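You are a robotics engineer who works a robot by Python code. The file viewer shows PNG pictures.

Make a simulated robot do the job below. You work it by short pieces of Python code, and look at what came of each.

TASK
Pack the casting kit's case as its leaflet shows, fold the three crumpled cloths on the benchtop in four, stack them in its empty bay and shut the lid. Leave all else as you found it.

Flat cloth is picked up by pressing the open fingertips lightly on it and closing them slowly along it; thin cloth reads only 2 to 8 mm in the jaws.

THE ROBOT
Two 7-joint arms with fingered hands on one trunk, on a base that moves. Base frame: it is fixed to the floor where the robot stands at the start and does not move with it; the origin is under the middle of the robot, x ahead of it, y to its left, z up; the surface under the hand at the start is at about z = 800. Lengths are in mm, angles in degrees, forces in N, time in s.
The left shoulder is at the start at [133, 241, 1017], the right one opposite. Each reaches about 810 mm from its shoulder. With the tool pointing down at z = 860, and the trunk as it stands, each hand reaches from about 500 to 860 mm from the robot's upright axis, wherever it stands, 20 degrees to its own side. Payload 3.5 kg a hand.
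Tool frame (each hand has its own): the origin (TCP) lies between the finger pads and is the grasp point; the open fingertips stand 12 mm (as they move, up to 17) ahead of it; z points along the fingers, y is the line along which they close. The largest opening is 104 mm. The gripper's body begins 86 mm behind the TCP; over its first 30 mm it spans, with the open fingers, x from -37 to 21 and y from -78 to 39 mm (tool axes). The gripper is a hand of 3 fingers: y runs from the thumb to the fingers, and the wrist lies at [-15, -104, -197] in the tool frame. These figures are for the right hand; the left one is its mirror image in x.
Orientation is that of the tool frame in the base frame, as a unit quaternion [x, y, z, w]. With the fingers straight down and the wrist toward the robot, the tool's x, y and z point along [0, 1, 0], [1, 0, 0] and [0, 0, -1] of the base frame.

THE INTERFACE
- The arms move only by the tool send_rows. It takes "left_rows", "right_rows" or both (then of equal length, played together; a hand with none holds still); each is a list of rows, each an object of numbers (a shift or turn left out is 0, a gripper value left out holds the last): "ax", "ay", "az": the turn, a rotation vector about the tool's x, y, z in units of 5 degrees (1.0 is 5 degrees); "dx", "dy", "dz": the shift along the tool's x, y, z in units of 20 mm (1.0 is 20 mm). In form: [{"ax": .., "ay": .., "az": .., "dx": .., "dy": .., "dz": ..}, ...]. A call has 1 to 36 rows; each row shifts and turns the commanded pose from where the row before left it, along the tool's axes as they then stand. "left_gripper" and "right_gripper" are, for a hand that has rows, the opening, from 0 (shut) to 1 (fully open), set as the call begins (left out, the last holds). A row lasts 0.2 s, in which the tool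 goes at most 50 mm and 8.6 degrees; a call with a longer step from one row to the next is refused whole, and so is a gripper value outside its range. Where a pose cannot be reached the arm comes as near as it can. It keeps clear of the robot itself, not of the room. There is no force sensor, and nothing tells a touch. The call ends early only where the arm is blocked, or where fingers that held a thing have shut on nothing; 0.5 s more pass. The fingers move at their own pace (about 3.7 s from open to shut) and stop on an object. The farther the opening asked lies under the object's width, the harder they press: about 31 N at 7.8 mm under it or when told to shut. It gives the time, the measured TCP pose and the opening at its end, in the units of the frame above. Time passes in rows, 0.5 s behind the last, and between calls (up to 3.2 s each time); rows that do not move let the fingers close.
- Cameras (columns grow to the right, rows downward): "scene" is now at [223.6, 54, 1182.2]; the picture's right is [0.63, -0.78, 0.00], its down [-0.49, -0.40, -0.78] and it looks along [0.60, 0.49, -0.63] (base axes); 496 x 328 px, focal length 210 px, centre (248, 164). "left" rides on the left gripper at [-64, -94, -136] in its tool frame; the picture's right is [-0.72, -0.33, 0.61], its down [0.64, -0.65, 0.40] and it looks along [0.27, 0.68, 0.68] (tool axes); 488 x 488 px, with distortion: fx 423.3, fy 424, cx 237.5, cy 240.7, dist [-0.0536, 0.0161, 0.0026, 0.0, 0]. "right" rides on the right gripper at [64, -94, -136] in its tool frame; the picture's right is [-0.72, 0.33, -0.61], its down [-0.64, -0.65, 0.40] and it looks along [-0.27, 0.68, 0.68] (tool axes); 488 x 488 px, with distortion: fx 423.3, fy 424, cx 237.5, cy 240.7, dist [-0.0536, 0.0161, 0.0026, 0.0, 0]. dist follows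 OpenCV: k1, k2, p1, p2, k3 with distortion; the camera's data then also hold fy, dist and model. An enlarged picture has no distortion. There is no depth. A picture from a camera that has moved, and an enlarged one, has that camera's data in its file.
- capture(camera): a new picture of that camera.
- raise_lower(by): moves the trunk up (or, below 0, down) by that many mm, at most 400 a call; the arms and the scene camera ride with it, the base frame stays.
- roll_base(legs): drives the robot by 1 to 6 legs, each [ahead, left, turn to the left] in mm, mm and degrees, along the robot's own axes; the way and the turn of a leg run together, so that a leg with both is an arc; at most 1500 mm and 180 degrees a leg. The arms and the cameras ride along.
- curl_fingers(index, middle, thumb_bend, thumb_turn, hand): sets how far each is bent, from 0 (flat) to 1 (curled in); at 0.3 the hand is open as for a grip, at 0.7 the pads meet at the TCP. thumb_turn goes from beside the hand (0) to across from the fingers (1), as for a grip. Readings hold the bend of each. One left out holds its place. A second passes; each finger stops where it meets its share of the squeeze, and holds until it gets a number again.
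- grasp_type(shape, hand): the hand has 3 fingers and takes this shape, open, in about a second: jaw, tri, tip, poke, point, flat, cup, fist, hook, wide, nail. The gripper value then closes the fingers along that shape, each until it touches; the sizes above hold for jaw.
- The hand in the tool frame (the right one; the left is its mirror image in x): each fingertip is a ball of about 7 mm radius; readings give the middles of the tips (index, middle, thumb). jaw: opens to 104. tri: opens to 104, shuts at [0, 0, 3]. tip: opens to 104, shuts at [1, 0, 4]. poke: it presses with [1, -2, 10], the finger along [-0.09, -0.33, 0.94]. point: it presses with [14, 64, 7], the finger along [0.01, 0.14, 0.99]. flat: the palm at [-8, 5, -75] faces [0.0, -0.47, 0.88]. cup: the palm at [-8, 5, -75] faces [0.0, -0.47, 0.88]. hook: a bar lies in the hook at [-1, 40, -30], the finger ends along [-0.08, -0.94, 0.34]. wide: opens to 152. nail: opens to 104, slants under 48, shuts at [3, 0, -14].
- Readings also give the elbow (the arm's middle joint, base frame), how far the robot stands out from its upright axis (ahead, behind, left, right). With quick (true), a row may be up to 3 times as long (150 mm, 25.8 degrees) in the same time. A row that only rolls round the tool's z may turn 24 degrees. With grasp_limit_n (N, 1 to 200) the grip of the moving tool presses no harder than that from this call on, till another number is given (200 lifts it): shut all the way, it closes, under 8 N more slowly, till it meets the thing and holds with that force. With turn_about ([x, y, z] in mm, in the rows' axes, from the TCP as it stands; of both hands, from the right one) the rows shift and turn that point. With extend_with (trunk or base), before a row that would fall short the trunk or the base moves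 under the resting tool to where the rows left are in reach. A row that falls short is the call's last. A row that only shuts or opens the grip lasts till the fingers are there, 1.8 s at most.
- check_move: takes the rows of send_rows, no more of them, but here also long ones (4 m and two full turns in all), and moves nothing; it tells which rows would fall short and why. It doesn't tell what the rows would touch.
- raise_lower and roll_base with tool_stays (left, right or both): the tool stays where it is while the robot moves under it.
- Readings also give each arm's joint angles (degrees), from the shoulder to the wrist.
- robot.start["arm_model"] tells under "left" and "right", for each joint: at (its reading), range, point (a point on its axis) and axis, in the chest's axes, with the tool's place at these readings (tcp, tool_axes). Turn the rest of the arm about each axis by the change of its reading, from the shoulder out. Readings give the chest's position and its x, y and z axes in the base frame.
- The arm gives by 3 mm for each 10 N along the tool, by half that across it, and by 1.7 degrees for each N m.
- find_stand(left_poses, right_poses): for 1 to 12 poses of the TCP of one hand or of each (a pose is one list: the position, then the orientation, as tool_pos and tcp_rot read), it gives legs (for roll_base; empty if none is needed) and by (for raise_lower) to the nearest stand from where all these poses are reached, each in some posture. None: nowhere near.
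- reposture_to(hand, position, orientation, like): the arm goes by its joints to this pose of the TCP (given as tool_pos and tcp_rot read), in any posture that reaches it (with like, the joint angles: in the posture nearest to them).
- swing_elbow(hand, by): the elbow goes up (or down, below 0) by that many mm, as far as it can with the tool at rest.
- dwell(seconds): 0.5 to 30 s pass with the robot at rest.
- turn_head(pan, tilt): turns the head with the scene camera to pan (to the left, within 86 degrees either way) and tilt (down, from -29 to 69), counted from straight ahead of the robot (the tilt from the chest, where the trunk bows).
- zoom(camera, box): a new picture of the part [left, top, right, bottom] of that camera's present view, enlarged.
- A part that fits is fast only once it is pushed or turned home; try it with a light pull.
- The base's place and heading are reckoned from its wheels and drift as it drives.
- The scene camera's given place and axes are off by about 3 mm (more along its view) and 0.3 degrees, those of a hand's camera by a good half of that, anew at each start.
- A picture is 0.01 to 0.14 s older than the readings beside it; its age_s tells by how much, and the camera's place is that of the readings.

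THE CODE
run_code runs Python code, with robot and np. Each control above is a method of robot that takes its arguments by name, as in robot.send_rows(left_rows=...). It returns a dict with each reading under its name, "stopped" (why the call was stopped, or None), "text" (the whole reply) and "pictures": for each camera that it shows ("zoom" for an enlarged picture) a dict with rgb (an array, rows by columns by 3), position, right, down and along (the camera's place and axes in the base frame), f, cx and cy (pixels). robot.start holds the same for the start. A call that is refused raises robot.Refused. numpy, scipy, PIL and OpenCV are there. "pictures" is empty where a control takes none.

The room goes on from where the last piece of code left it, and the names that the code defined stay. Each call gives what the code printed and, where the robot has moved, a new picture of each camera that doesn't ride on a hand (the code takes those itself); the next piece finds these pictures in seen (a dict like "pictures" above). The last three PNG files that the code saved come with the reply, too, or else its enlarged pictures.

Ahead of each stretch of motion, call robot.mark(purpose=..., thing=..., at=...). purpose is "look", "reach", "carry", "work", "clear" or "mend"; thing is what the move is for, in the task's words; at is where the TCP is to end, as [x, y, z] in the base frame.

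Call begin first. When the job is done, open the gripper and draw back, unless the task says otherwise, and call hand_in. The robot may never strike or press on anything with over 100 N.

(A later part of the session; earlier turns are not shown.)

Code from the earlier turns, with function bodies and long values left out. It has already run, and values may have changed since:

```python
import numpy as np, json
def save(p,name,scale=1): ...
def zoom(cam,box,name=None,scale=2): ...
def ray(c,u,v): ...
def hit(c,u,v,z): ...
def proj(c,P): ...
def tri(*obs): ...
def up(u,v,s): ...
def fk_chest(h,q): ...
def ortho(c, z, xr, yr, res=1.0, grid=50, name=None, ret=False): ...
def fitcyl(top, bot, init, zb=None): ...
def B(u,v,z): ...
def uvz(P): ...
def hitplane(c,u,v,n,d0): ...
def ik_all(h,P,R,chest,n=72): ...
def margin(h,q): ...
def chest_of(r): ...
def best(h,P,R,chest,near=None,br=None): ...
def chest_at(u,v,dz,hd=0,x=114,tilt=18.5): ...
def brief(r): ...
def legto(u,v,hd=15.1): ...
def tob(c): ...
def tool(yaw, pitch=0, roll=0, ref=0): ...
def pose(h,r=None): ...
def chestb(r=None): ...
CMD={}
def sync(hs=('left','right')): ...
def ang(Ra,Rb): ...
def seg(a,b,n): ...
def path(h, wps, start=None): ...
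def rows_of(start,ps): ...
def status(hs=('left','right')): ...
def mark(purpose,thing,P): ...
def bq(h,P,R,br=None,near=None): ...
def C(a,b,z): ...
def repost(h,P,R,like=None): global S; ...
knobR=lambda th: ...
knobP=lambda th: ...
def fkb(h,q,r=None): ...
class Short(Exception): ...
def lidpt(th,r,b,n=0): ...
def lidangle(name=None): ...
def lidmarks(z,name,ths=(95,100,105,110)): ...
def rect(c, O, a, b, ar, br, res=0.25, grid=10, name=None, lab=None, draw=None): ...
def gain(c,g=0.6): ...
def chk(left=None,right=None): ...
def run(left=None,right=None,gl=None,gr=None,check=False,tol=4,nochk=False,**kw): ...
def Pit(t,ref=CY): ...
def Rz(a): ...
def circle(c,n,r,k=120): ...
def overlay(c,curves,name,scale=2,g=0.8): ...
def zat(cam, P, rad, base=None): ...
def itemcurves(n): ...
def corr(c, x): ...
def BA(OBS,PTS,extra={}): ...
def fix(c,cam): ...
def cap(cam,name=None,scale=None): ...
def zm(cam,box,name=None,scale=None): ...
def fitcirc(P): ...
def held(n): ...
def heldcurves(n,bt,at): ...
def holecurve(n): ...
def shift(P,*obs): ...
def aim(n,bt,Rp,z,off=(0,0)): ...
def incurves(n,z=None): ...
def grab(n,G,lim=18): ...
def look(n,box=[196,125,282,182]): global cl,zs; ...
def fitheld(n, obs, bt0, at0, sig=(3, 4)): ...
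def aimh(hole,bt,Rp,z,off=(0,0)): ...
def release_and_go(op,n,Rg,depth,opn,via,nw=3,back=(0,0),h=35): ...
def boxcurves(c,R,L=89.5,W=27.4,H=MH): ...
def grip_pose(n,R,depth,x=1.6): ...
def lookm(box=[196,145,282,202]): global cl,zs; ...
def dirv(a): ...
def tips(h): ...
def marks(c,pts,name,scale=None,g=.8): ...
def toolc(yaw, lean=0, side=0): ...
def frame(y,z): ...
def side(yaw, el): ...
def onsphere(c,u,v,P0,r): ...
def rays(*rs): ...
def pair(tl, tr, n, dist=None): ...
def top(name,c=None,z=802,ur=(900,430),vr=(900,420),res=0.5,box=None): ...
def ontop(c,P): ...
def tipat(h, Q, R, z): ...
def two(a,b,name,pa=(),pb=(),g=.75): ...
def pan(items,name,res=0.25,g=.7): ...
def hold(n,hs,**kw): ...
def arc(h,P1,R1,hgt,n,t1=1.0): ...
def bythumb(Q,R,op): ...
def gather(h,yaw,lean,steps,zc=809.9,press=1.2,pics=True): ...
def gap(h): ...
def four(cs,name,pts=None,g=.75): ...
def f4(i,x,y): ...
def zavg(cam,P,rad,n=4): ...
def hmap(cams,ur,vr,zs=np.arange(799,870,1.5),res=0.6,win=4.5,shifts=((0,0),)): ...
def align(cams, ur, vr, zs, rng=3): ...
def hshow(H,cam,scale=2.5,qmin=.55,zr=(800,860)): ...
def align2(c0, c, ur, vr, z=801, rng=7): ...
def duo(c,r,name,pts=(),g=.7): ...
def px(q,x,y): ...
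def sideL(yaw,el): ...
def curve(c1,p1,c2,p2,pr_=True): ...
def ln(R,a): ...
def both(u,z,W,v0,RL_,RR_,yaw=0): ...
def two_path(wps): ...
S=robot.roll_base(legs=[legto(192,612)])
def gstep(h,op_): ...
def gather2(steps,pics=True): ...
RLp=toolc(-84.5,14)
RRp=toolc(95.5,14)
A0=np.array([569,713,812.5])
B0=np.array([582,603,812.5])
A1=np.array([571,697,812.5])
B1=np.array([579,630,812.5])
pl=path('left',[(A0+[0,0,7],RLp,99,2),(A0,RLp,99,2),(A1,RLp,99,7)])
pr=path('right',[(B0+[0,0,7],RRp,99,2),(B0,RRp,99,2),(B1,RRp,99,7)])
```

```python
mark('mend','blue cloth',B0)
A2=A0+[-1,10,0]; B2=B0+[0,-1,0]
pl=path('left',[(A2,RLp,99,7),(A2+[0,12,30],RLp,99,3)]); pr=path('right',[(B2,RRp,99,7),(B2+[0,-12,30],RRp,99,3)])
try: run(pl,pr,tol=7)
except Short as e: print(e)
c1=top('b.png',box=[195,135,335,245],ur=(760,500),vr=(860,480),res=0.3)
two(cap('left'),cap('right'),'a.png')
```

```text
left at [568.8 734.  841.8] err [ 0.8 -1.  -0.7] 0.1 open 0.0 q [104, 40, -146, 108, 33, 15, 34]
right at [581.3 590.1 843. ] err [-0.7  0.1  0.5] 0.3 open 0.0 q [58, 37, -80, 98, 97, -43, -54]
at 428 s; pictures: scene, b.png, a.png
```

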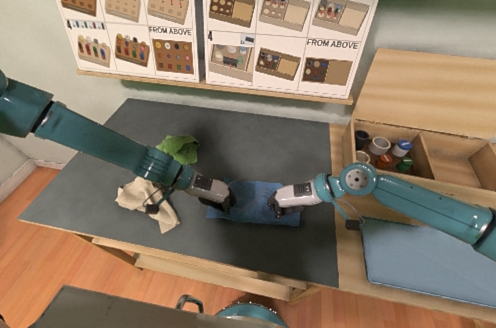

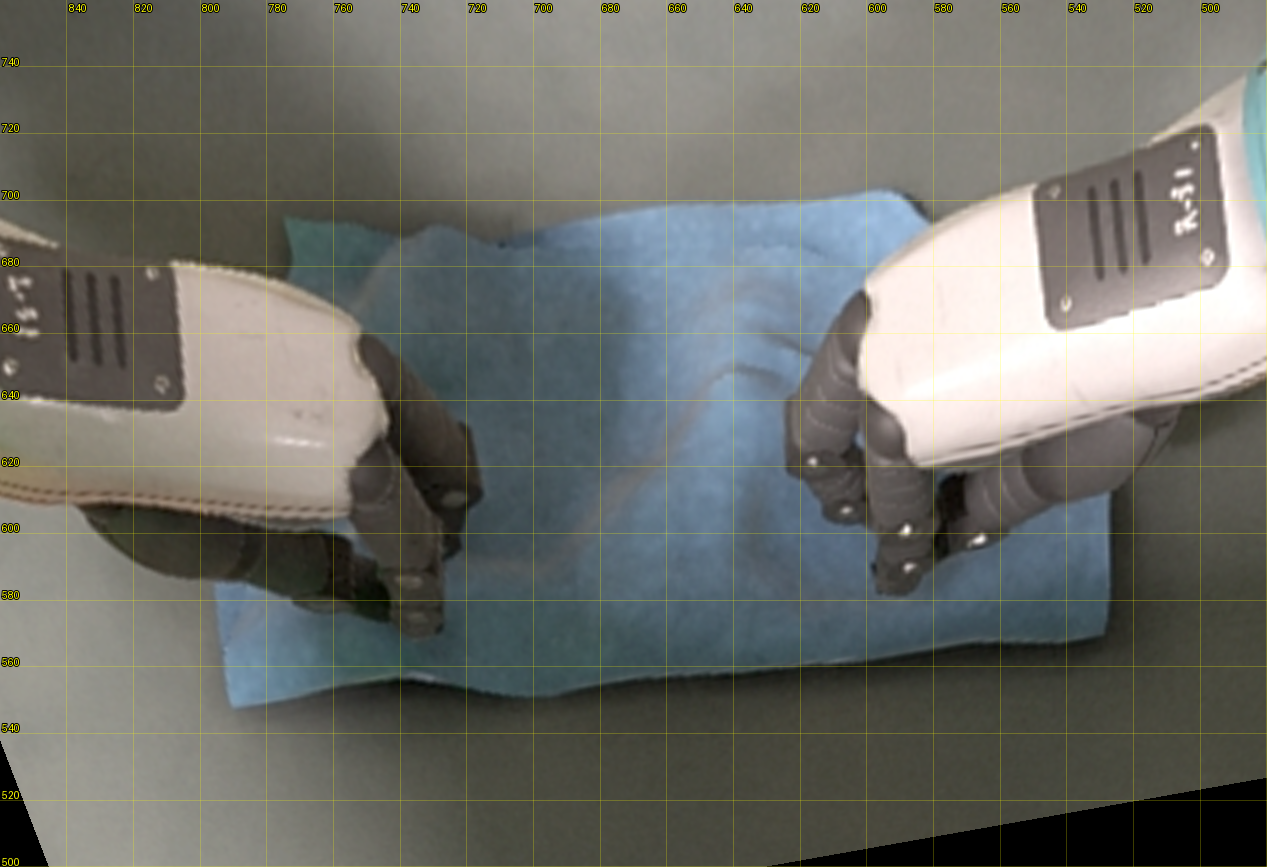

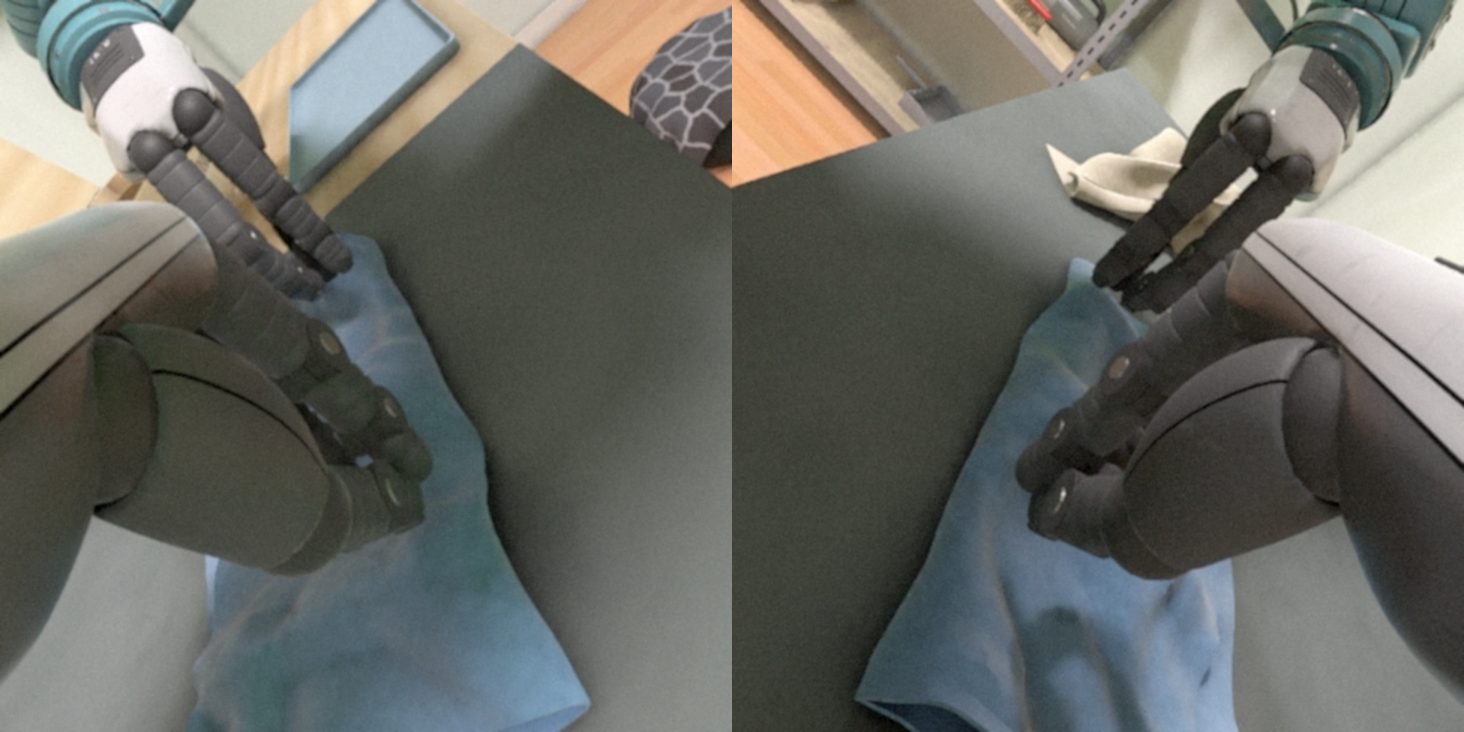

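```python
def bytip(h,Q,R,k=2): return np.asarray(Q,float)-R@np.array(S[h+'_fingertips'][k])
RLp=toolc(-82,22); RRp=toolc(94,22)
A0=bytip('left',(676,733,809),RLp); B0=bytip('right',(696,608,808.9),RRp); B1=bytip('right',(692.5,654,808.9),RRp); mark('work','blue cloth',B1)
pl=path('left',[(A0+[0,0,20],RLp,99,5),(A0+[0,0,5],RLp,99,2),(A0,RLp,99,2)]); pr=path('right',[(B0+[0,0,20],RRp,99,5),(B0+[0,0,5],RRp,99,2),(B0,RRp,99,2)])
run(pl,pr,tol=7); print(tips('right').round(1),tips('left').round(1))
a=zat('right',np.array([690,625,805]),70)
try: run(right=path('right',[(B1,RRp,4.2)]),tol=7)
except Short as e: print(e)
b=zat('right',np.array([680,660,815]),90); two(a,b,'a.png')
c1=top('b.png',box=[195,135,335,245],ur=(760,500),vr=(860,480),res=0.3)
```

```text
left at [676.2 733.2 813.5] err [ 2.6 -0.8  2.7] 0.3 open 0.0 q [85, 35, -128, 74, 13, 35, 54]
right at [694.4 610.5 813.5] err [-0.4  0.3  0.9] 0.2 open 0.0 q [58, 17, -68, 54, 117, -57, -87]
[[689.7 610.5 811.1]
 [705.4 613.8 809.1]
 [697.9 607.3 810.2]] [[670.4 726.7 810.8]
 [684.2 732.8 809.9]
 [676.2 732.2 811. ]]
right at [691.5 656.1 813.9] err [ 0.2 -0.1  1.3] 0.3 open 0.0 q [58, 11, -68, 51, 114, -54, -84]
at 433 s; pictures: scene, a.png, b.png
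```

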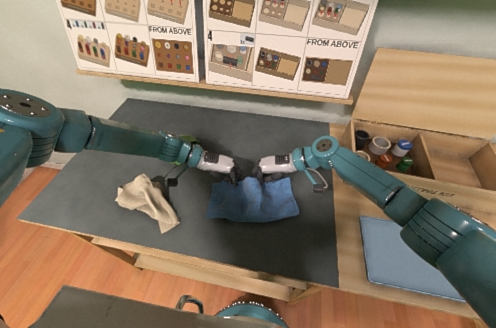

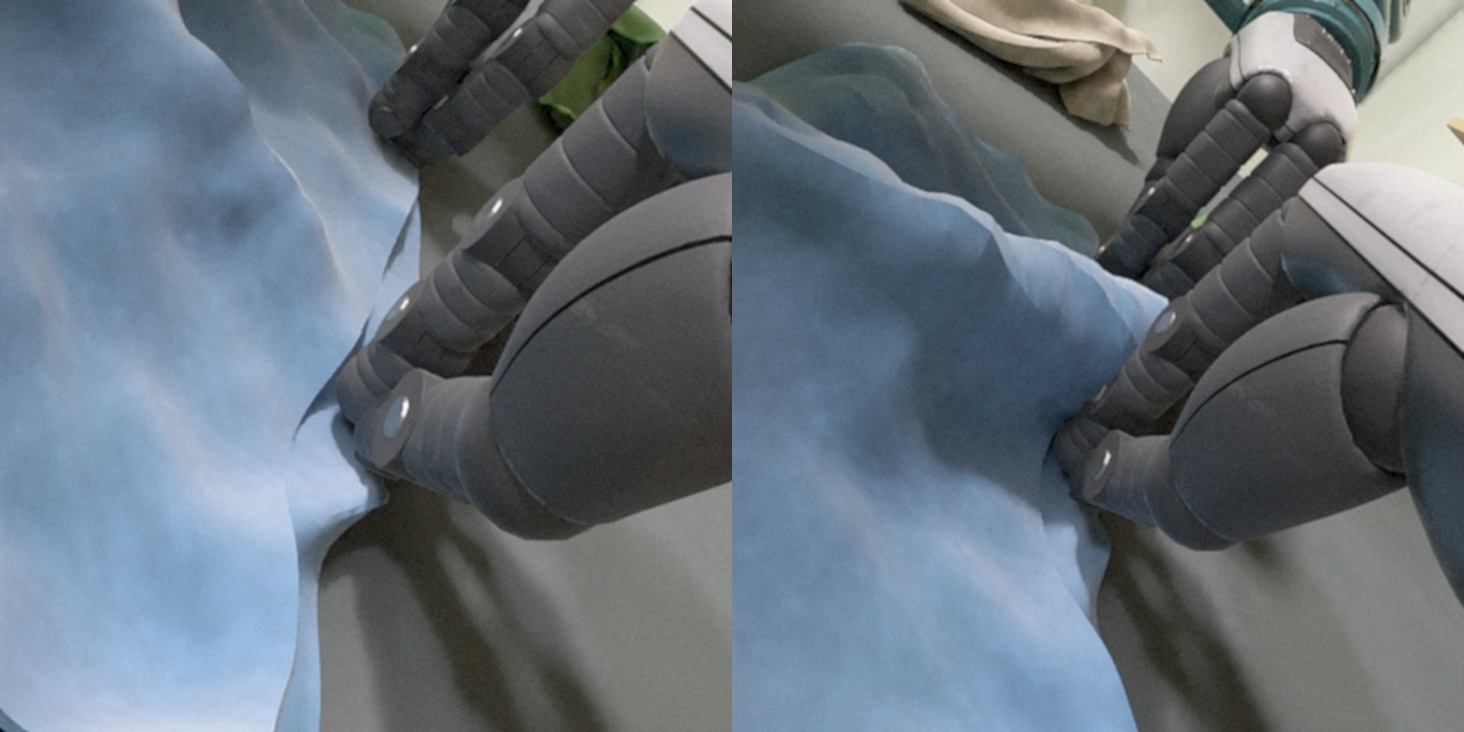

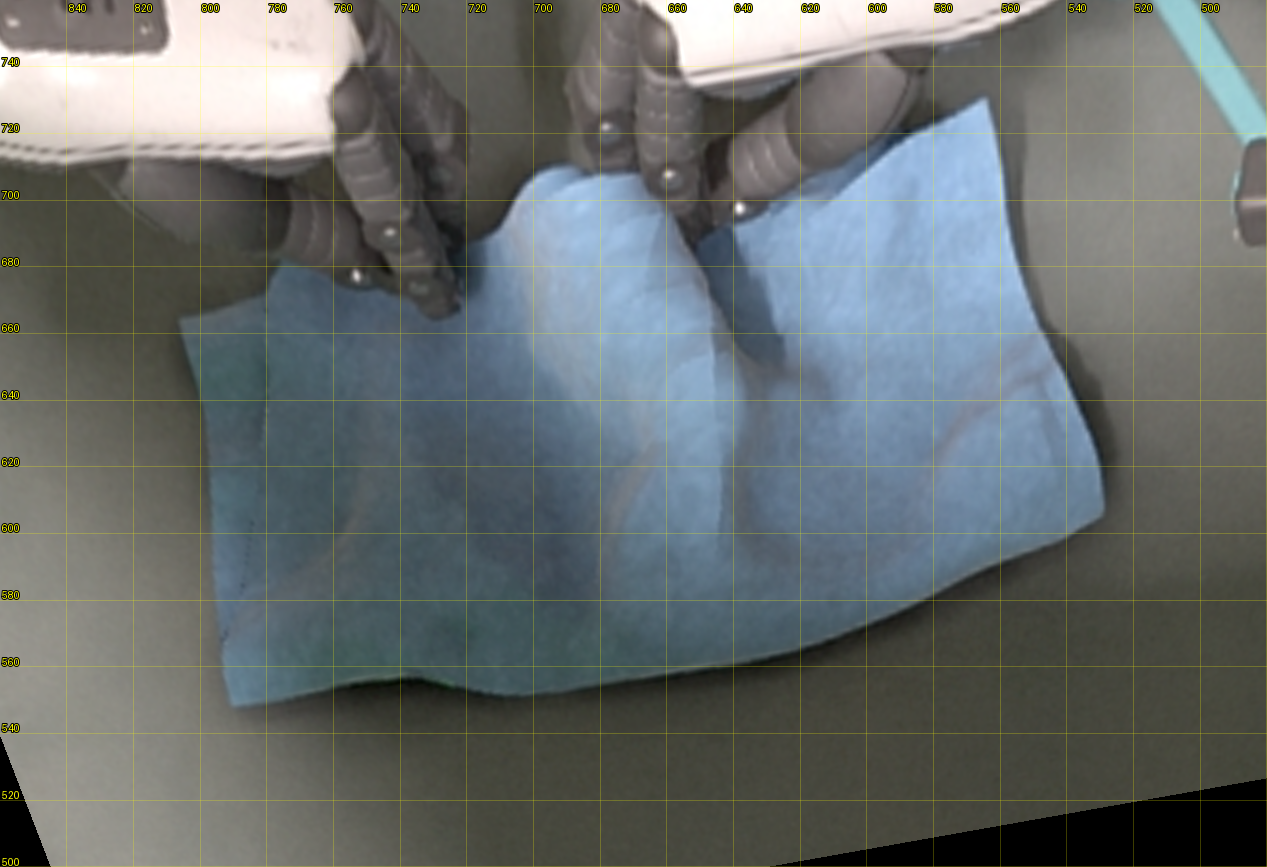

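```python
RM=toolc(-8,0); RO=toolc(98,2); PM=np.array([568,660,850.]); PO=np.array([676,683,862.]); mark('reach','blue cloth',(676,683,820))
pl=path('left',[(CMD['left'][0]+[0,4,28],None,14),((610,715,865),toolc(-55,10),25,4),(PM,RM,20,6)])
pr=[CMD['right']]*2+path('right',[(CMD['right'][0]+[0,-5,30],None,15),(CMD['right'][0]+[-5,-5,52],toolc(96,12),15,3),(PO,RO,12,5)])
ok,t=chk(pl,pr); print(t,len(pl),len(pr))
run(pl[:4],pr[:4],quiet=True); run(pl[4:],pr[4:],gl=36,gr=52)
l=zavg('left',[570,660,810],60,2); r=zavg('right',[676,683,820],70,3); s=zavg('scene',[660,680,820],60,3); s['sh']=(-1,1)
two(l,r,'a.png',[(558,660,806)],[(676,683,835)]); 
c1=top('b.png',box=[195,135,335,245],ur=(760,500),vr=(860,480),res=0.3)
```

```text
13 rows: every row is in reach 13 13
left at [568.8 659.3 849.9] err [ 0.8 -0.7 -0.1] 0.6 open 34.1 q [75, 25, -107, 124, 22, -86, 101]
right at [675.8 683.  862.1] err [-0.2  0.   0.1] 0.2 open 51.1 q [73, 7, -84, 63, 99, -55, -54]
at 438 s; pictures: scene, a.png, b.png
```

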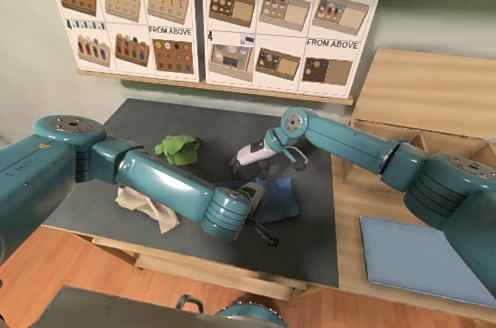

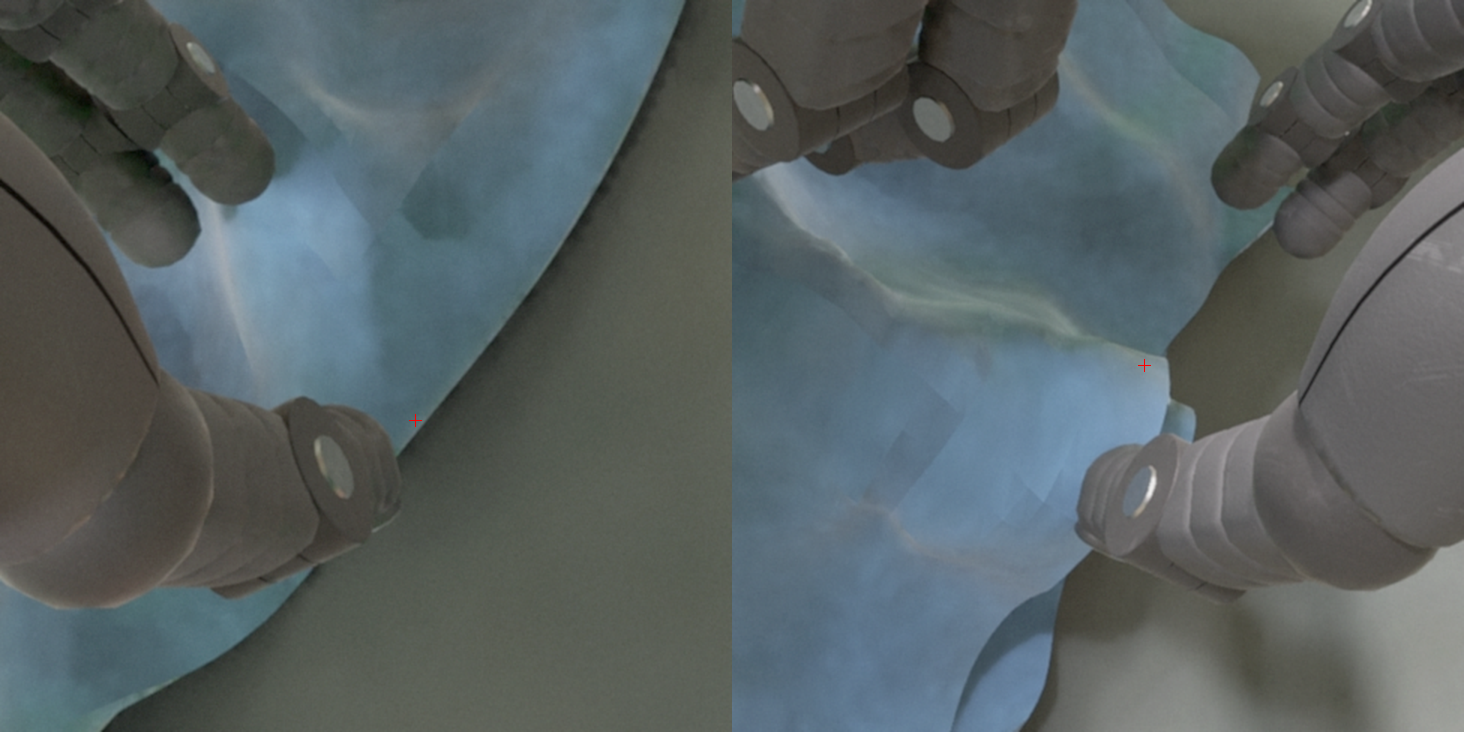

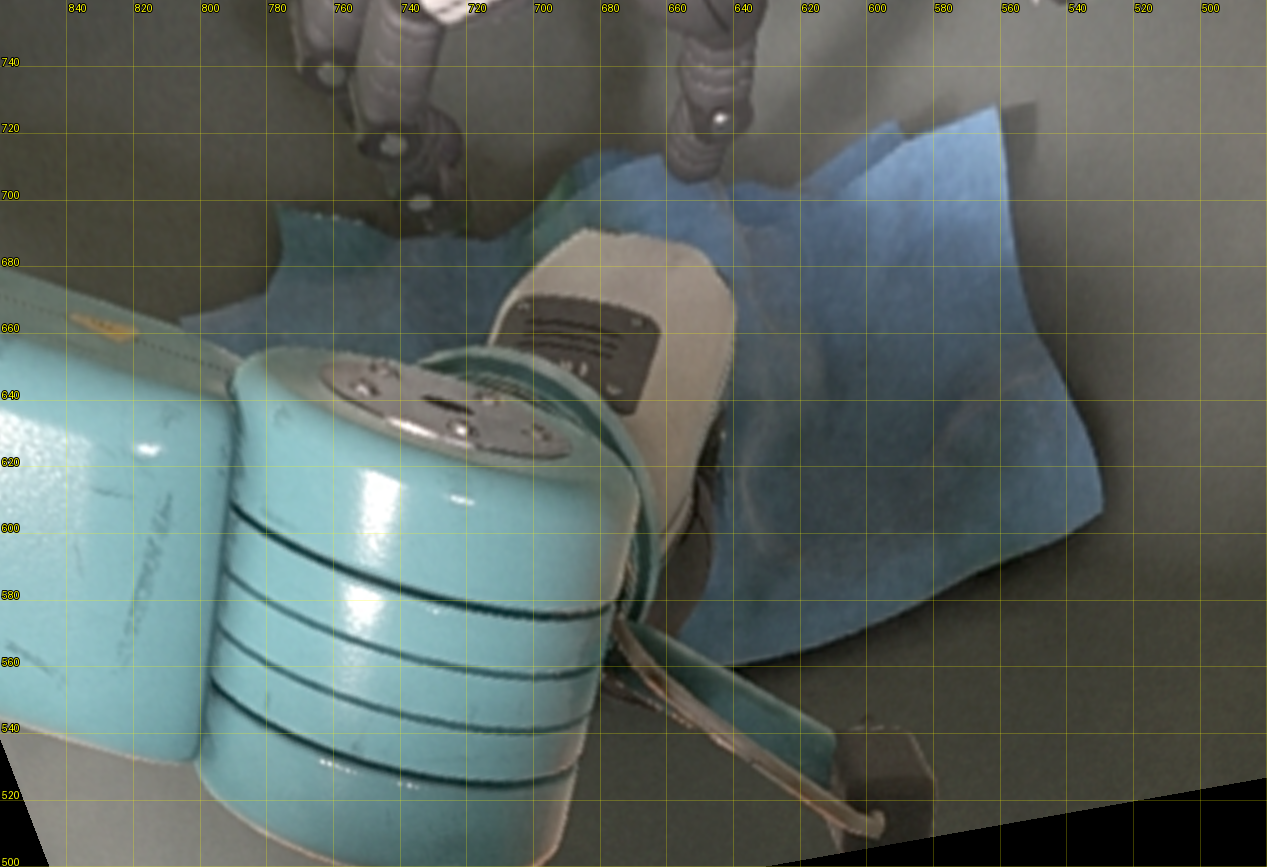

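```python
RM=toolc(-8,3); PM=np.array([568,660,813.6]); PO=np.array([671,681,816.5])
pl=path('left',[(PM+[0,0,9],RM,99,3),(PM,RM,99,3)]); pr=path('right',[(PO+[0,0,12],RO,99,3),(PO,RO,99,3)])
run(pl,pr,tol=7); print(tips('left').round(1),tips('right').round(1))
two(zat('left',PM,55),zat('right',PO,65),'a.png')
hold(3,['left','right'],gl=0,gr=0,grasp_limit_n=20); print(gap('left'),gap('right'))
two(zat('left',PM,55),zat('right',PO,65),'b.png')
```

```text
left at [569.4 658.6 814. ] err [ 1.4 -1.4  0.4] 0.5 open 34.1 q [70, 24, -110, 119, 13, -83, 103]
right at [670.9 682.  816.9] err [-0.1  1.   0.4] 0.1 open 51.1 q [68, 5, -84, 57, 98, -53, -60]
[[593.8 648.9 810.5]
 [595.3 666.3 811.4]
 [544.4 662.5 809.9]] [[660.  714.1 814. ]
 [677.4 715.9 814. ]
 [675.2 648.5 812.4]]
left at [568.9 658.3 815. ] err [ 0.9 -1.7  1.4] 0.4 open 0.0 q [70, 24, -110, 120, 13, -84, 103]
right at [670.5 682.  817.6] err [-0.5  1.   1.1] 0.1 open 0.0 q [68, 6, -84, 57, 98, -53, -59]
left 0.0 [[-7.1, 4.9, 4.9], [12.0, 1.4, 2.8], [-0.6, -7.7, 4.1]] [810.3 812.2 810.6]
right 0.0 [[5.1, 3.9, 5.0], [-10.4, 5.0, 5.3], [0.2, -10.8, 4.7]] [812.7 812.5 812.5]
[14.2 15.6] [15.5 19. ]
at 442 s; pictures: scene, a.png, b.png
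```

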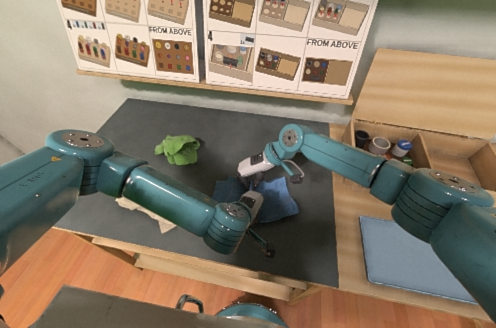

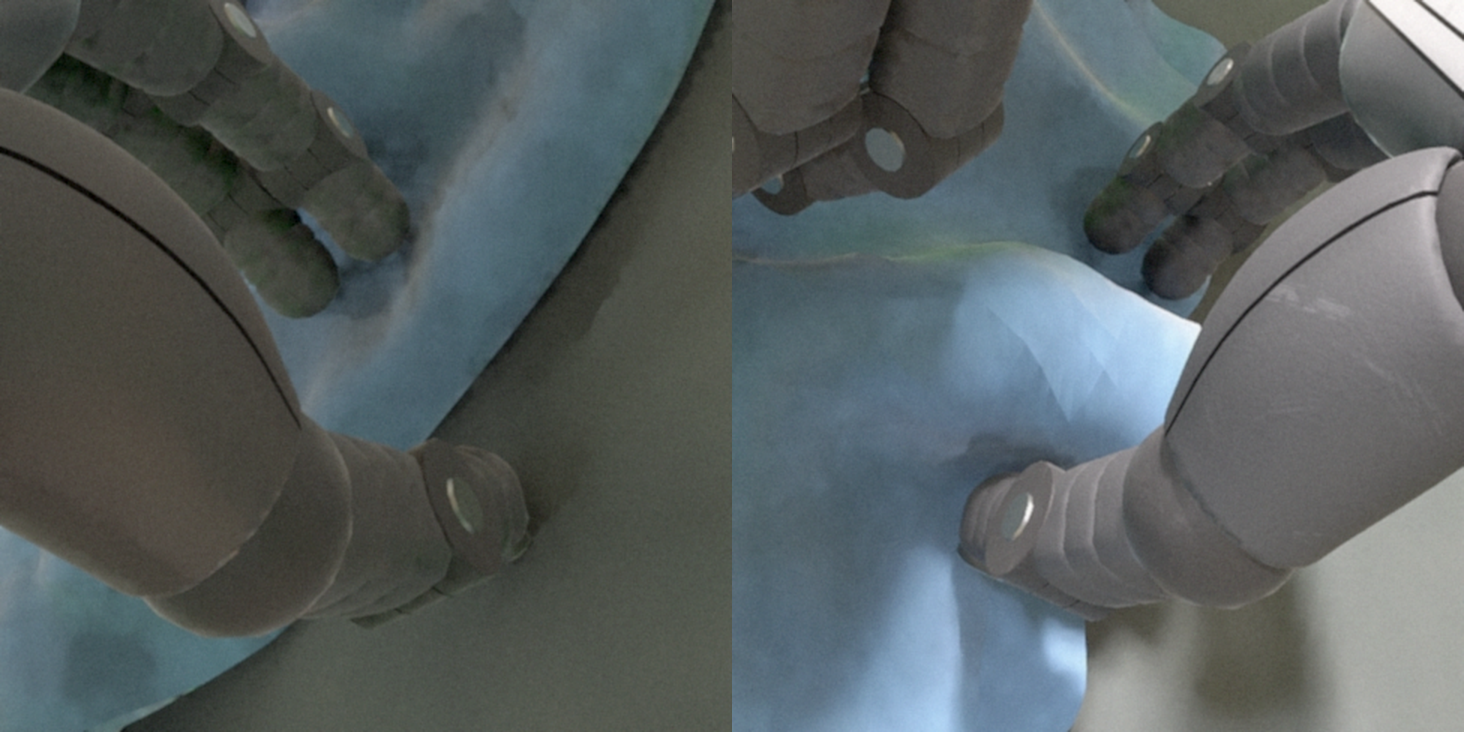

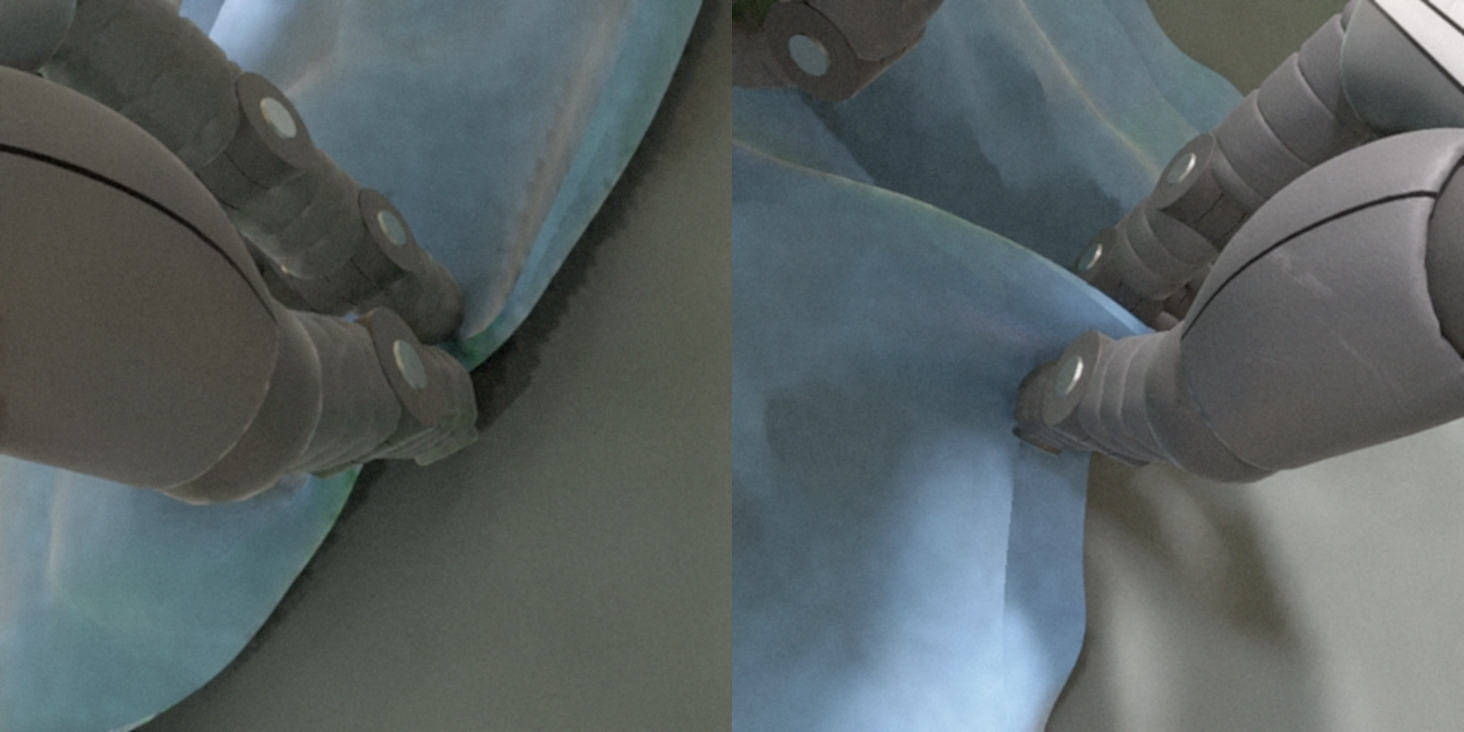

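```python
mark('work','blue cloth',(678,678,880))
pl=path('left',[(PM+[1,2,16],RM,99,3),((568,668,892),toolc(-15,3),99,6)]); pr=path('right',[(PO+[0,0,8],RO,99,3),((673,676,875),toolc(94,2),99,6)])
run(pl,pr); print(gap('left'),gap('right'))
two(cap('left'),cap('right'),'a.png'); save(gain(zat('scene',np.array([630,670,850]),150),.75),'b.png',3)
```

```text
left at [569.  667.3 891.7] err [ 1.  -0.7 -0.3] 0.4 open 0.0 q [80, 30, -107, 131, 23, -83, 96]
right at [672.8 676.6 874.8] err [-0.2  0.6 -0.2] 0.1 open 0.0 q [75, 11, -85, 70, 96, -52, -45]
[14.4 14.6] [15.5 19. ]
at 445 s; pictures: scene, a.png, b.png
```

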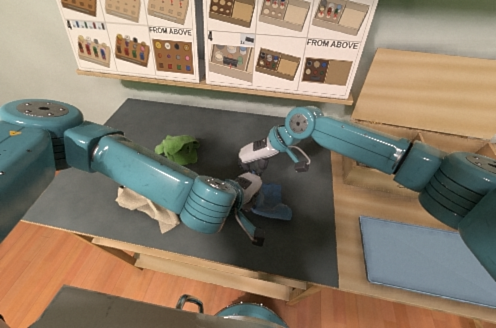

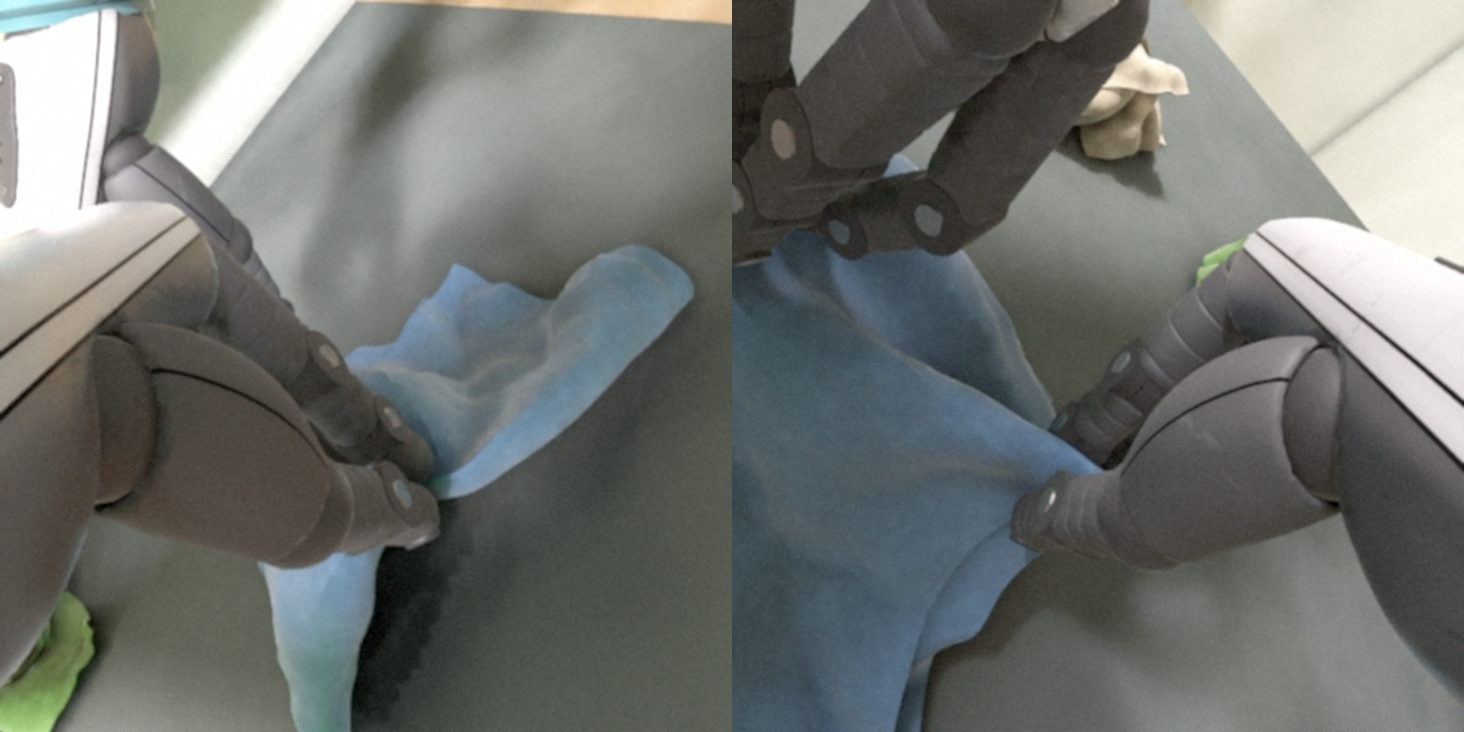

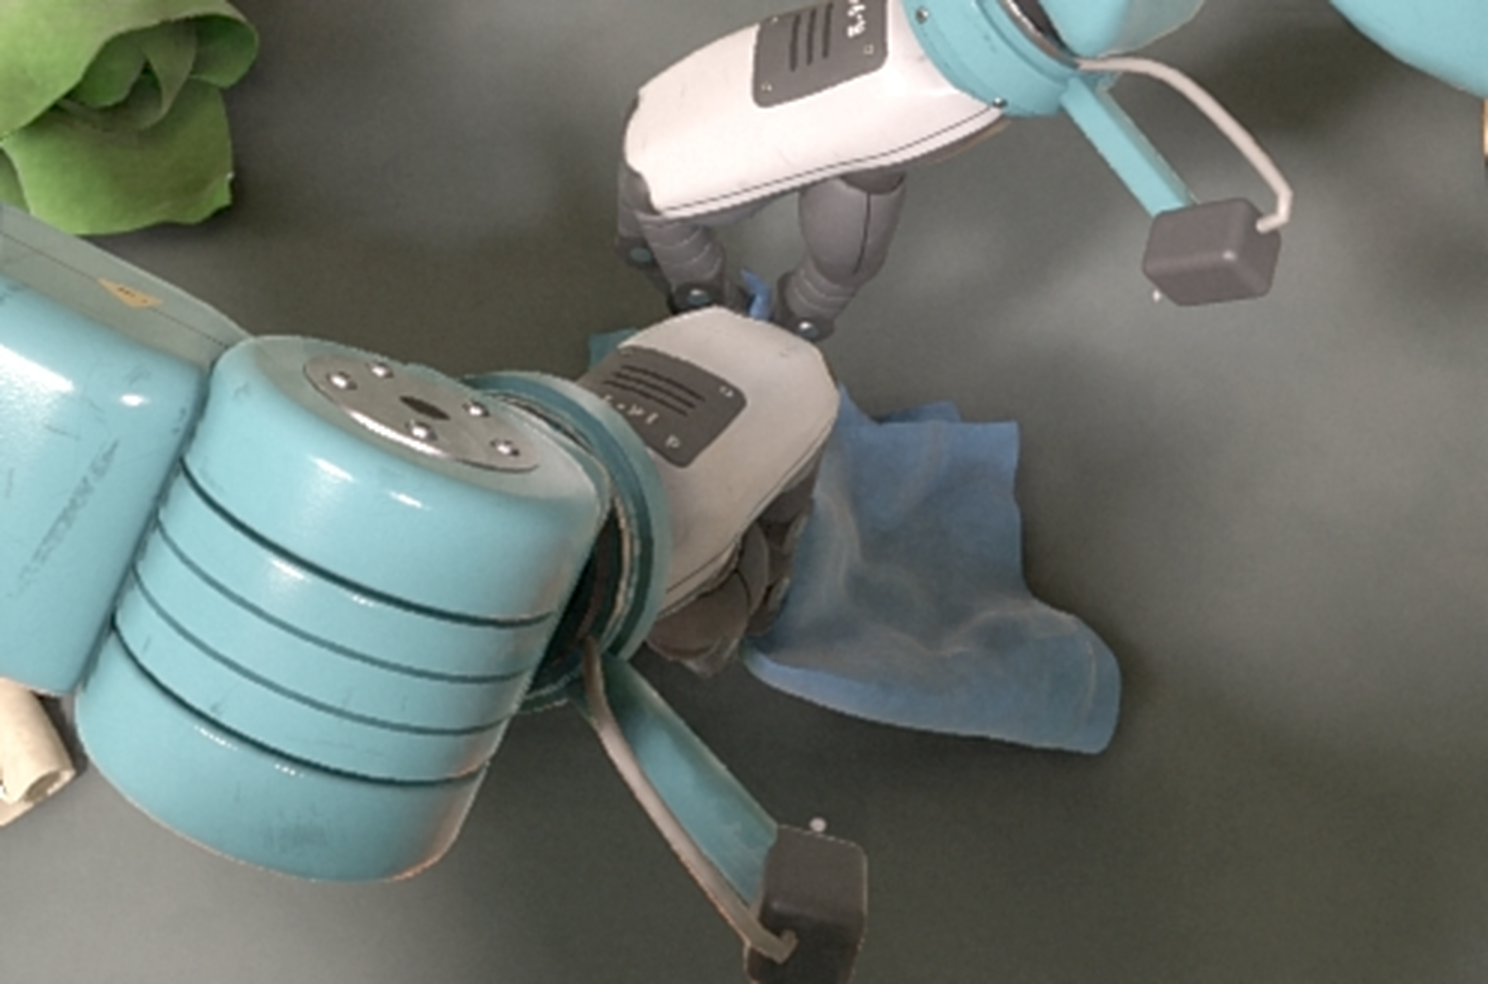

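```python
import inspect
print(status())
```

```text
left at [569.  667.3 891.7] err [ 1.  -0.7 -0.3] 0.4 open 0.0 q [80, 30, -107, 131, 23, -83, 96]
right at [672.8 676.6 874.8] err [-0.2  0.6 -0.2] 0.1 open 0.0 q [75, 11, -85, 70, 96, -52, -45]
None
at 445 s; pictures: none, as the robot has not moved
```

```python
c=cap('scene','s.png',2)
l=cap('left','l.png');r=cap('right','r.png')
```

```text
at 445 s; pictures: s.png, l.png, r.png
```

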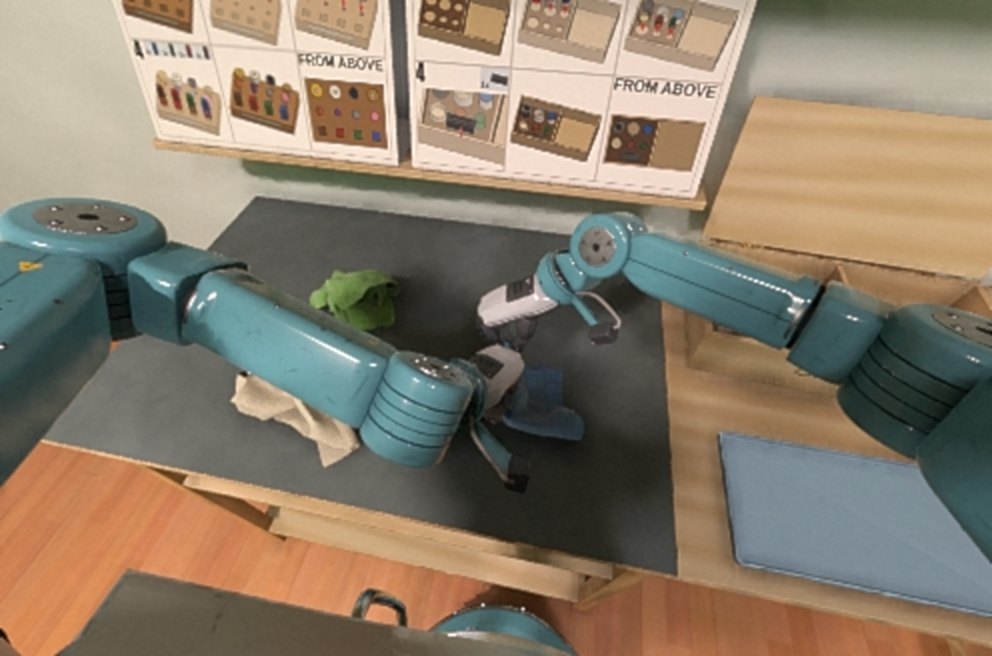

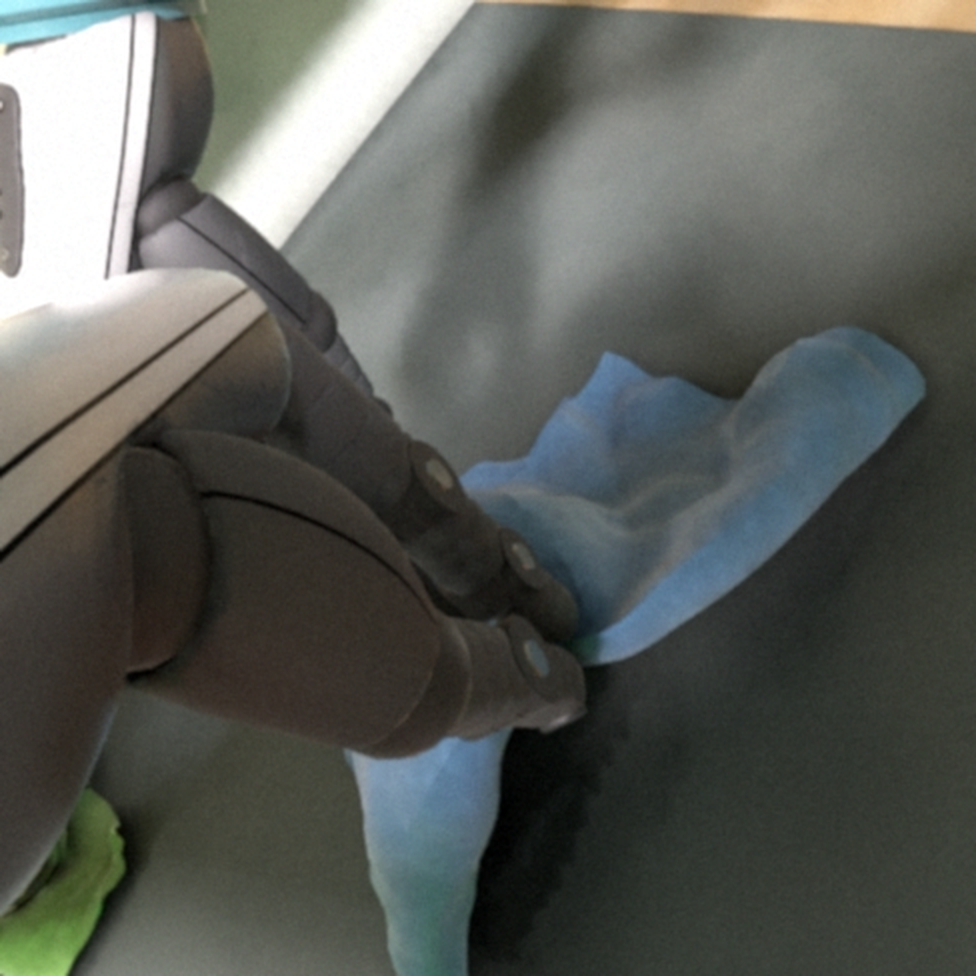

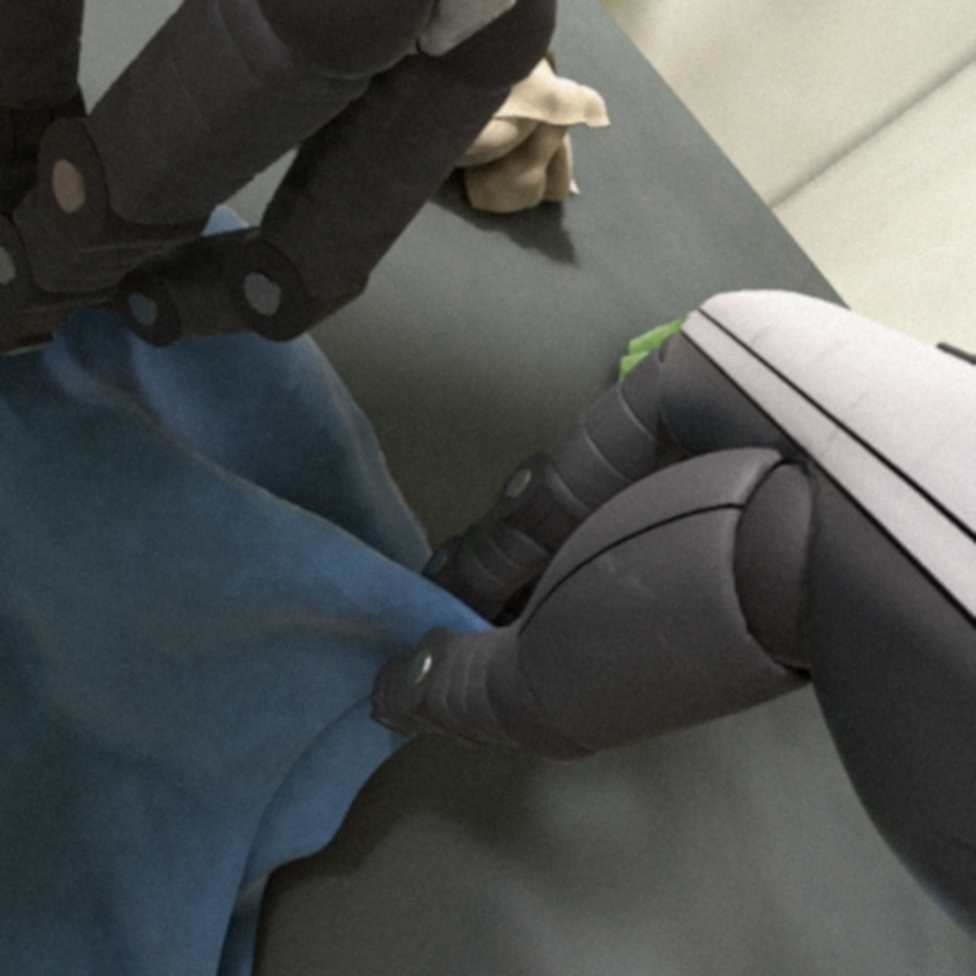

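```python
PL,RL=CMD['left'];PR,RR=CMD['right']
tl=(PL+[0,0,85],ln(RL,8)); tr=(PR+[-2,0,88],RR)
pl,pr=two_path([((tl,tr),5)])
print(chk(pl,pr))
print(ln(RL,8).round(2), RL.round(2))
```

```text
(True, '5 rows: every row is in reach')
[[ 0.26  0.95  0.18]
 [ 0.97 -0.25 -0.05]
 [ 0.    0.19 -0.98]] [[ 0.26  0.96  0.05]
 [ 0.97 -0.26 -0.01]
 [ 0.    0.05 -1.  ]]
at 445 s; pictures: scene
```

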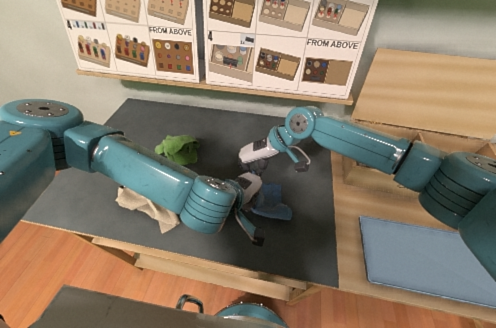

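```python
tl=(PL+[0,0,83],toolc(-15,25)); tr=(PR+[-2,0,90],RR)
pl,pr=two_path([((tl,tr),6)])
ok,t=chk(pl,pr);print(t)
if ok:
    mark('work','blue cloth',tr[0])
    run(pl,pr,quiet=True)
    print(gap('left'),gap('right'));status()
    c=zm('scene',[190,130,340,250],'s.png',2)
    l=cap('left','l.png');r=cap('right','r.png')
```

```text
6 rows: left hand would fall short: row 6 (row 6: joint 4 at its end (1 is at the shoulder); short by 13.0 mm and 3.0 degrees; the last pose is in reach with the trunk moved by 50.0 mm; with extend_with the robot looks for a place from which the rows are in reach)
at 445 s; pictures: scene
```

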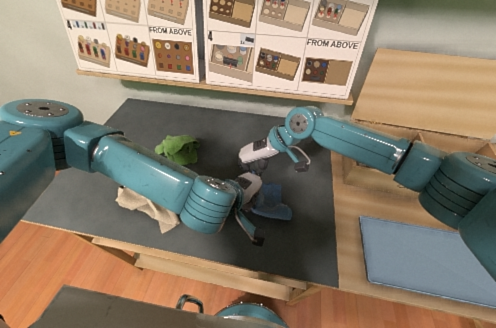

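```python
d=np.array([10,-35,0])
tl=(PL+d+[0,0,83],toolc(-15,25)); tr=(PR+d+[-2,0,90],RR)
pl,pr=two_path([((tl,tr),6)])
ok,t=chk(pl,pr);print(t)
if ok:
    mark('work','blue cloth',tr[0])
    run(pl,pr,quiet=True)
    print(gap('left'),gap('right'));status()
    c=zm('scene',[190,130,340,250],'s.png',2)
    l=cap('left','l.png');r=cap('right','r.png')
```

```text
6 rows: every row is in reach
[14.8 15.4] [15.5 19. ]
left at [579.7 632.2 974.9] err [ 1.7 -0.8 -0.1] 0.4 open 0.0 q [82, 23, -107, 140, 4, -100, 101]
right at [681.  641.5 965.6] err [0.  0.5 0.6] 0.1 open 0.0 q [83, 18, -82, 79, 101, -60, -40]
at 447 s; pictures: scene, s.png, l.png, r.png
```

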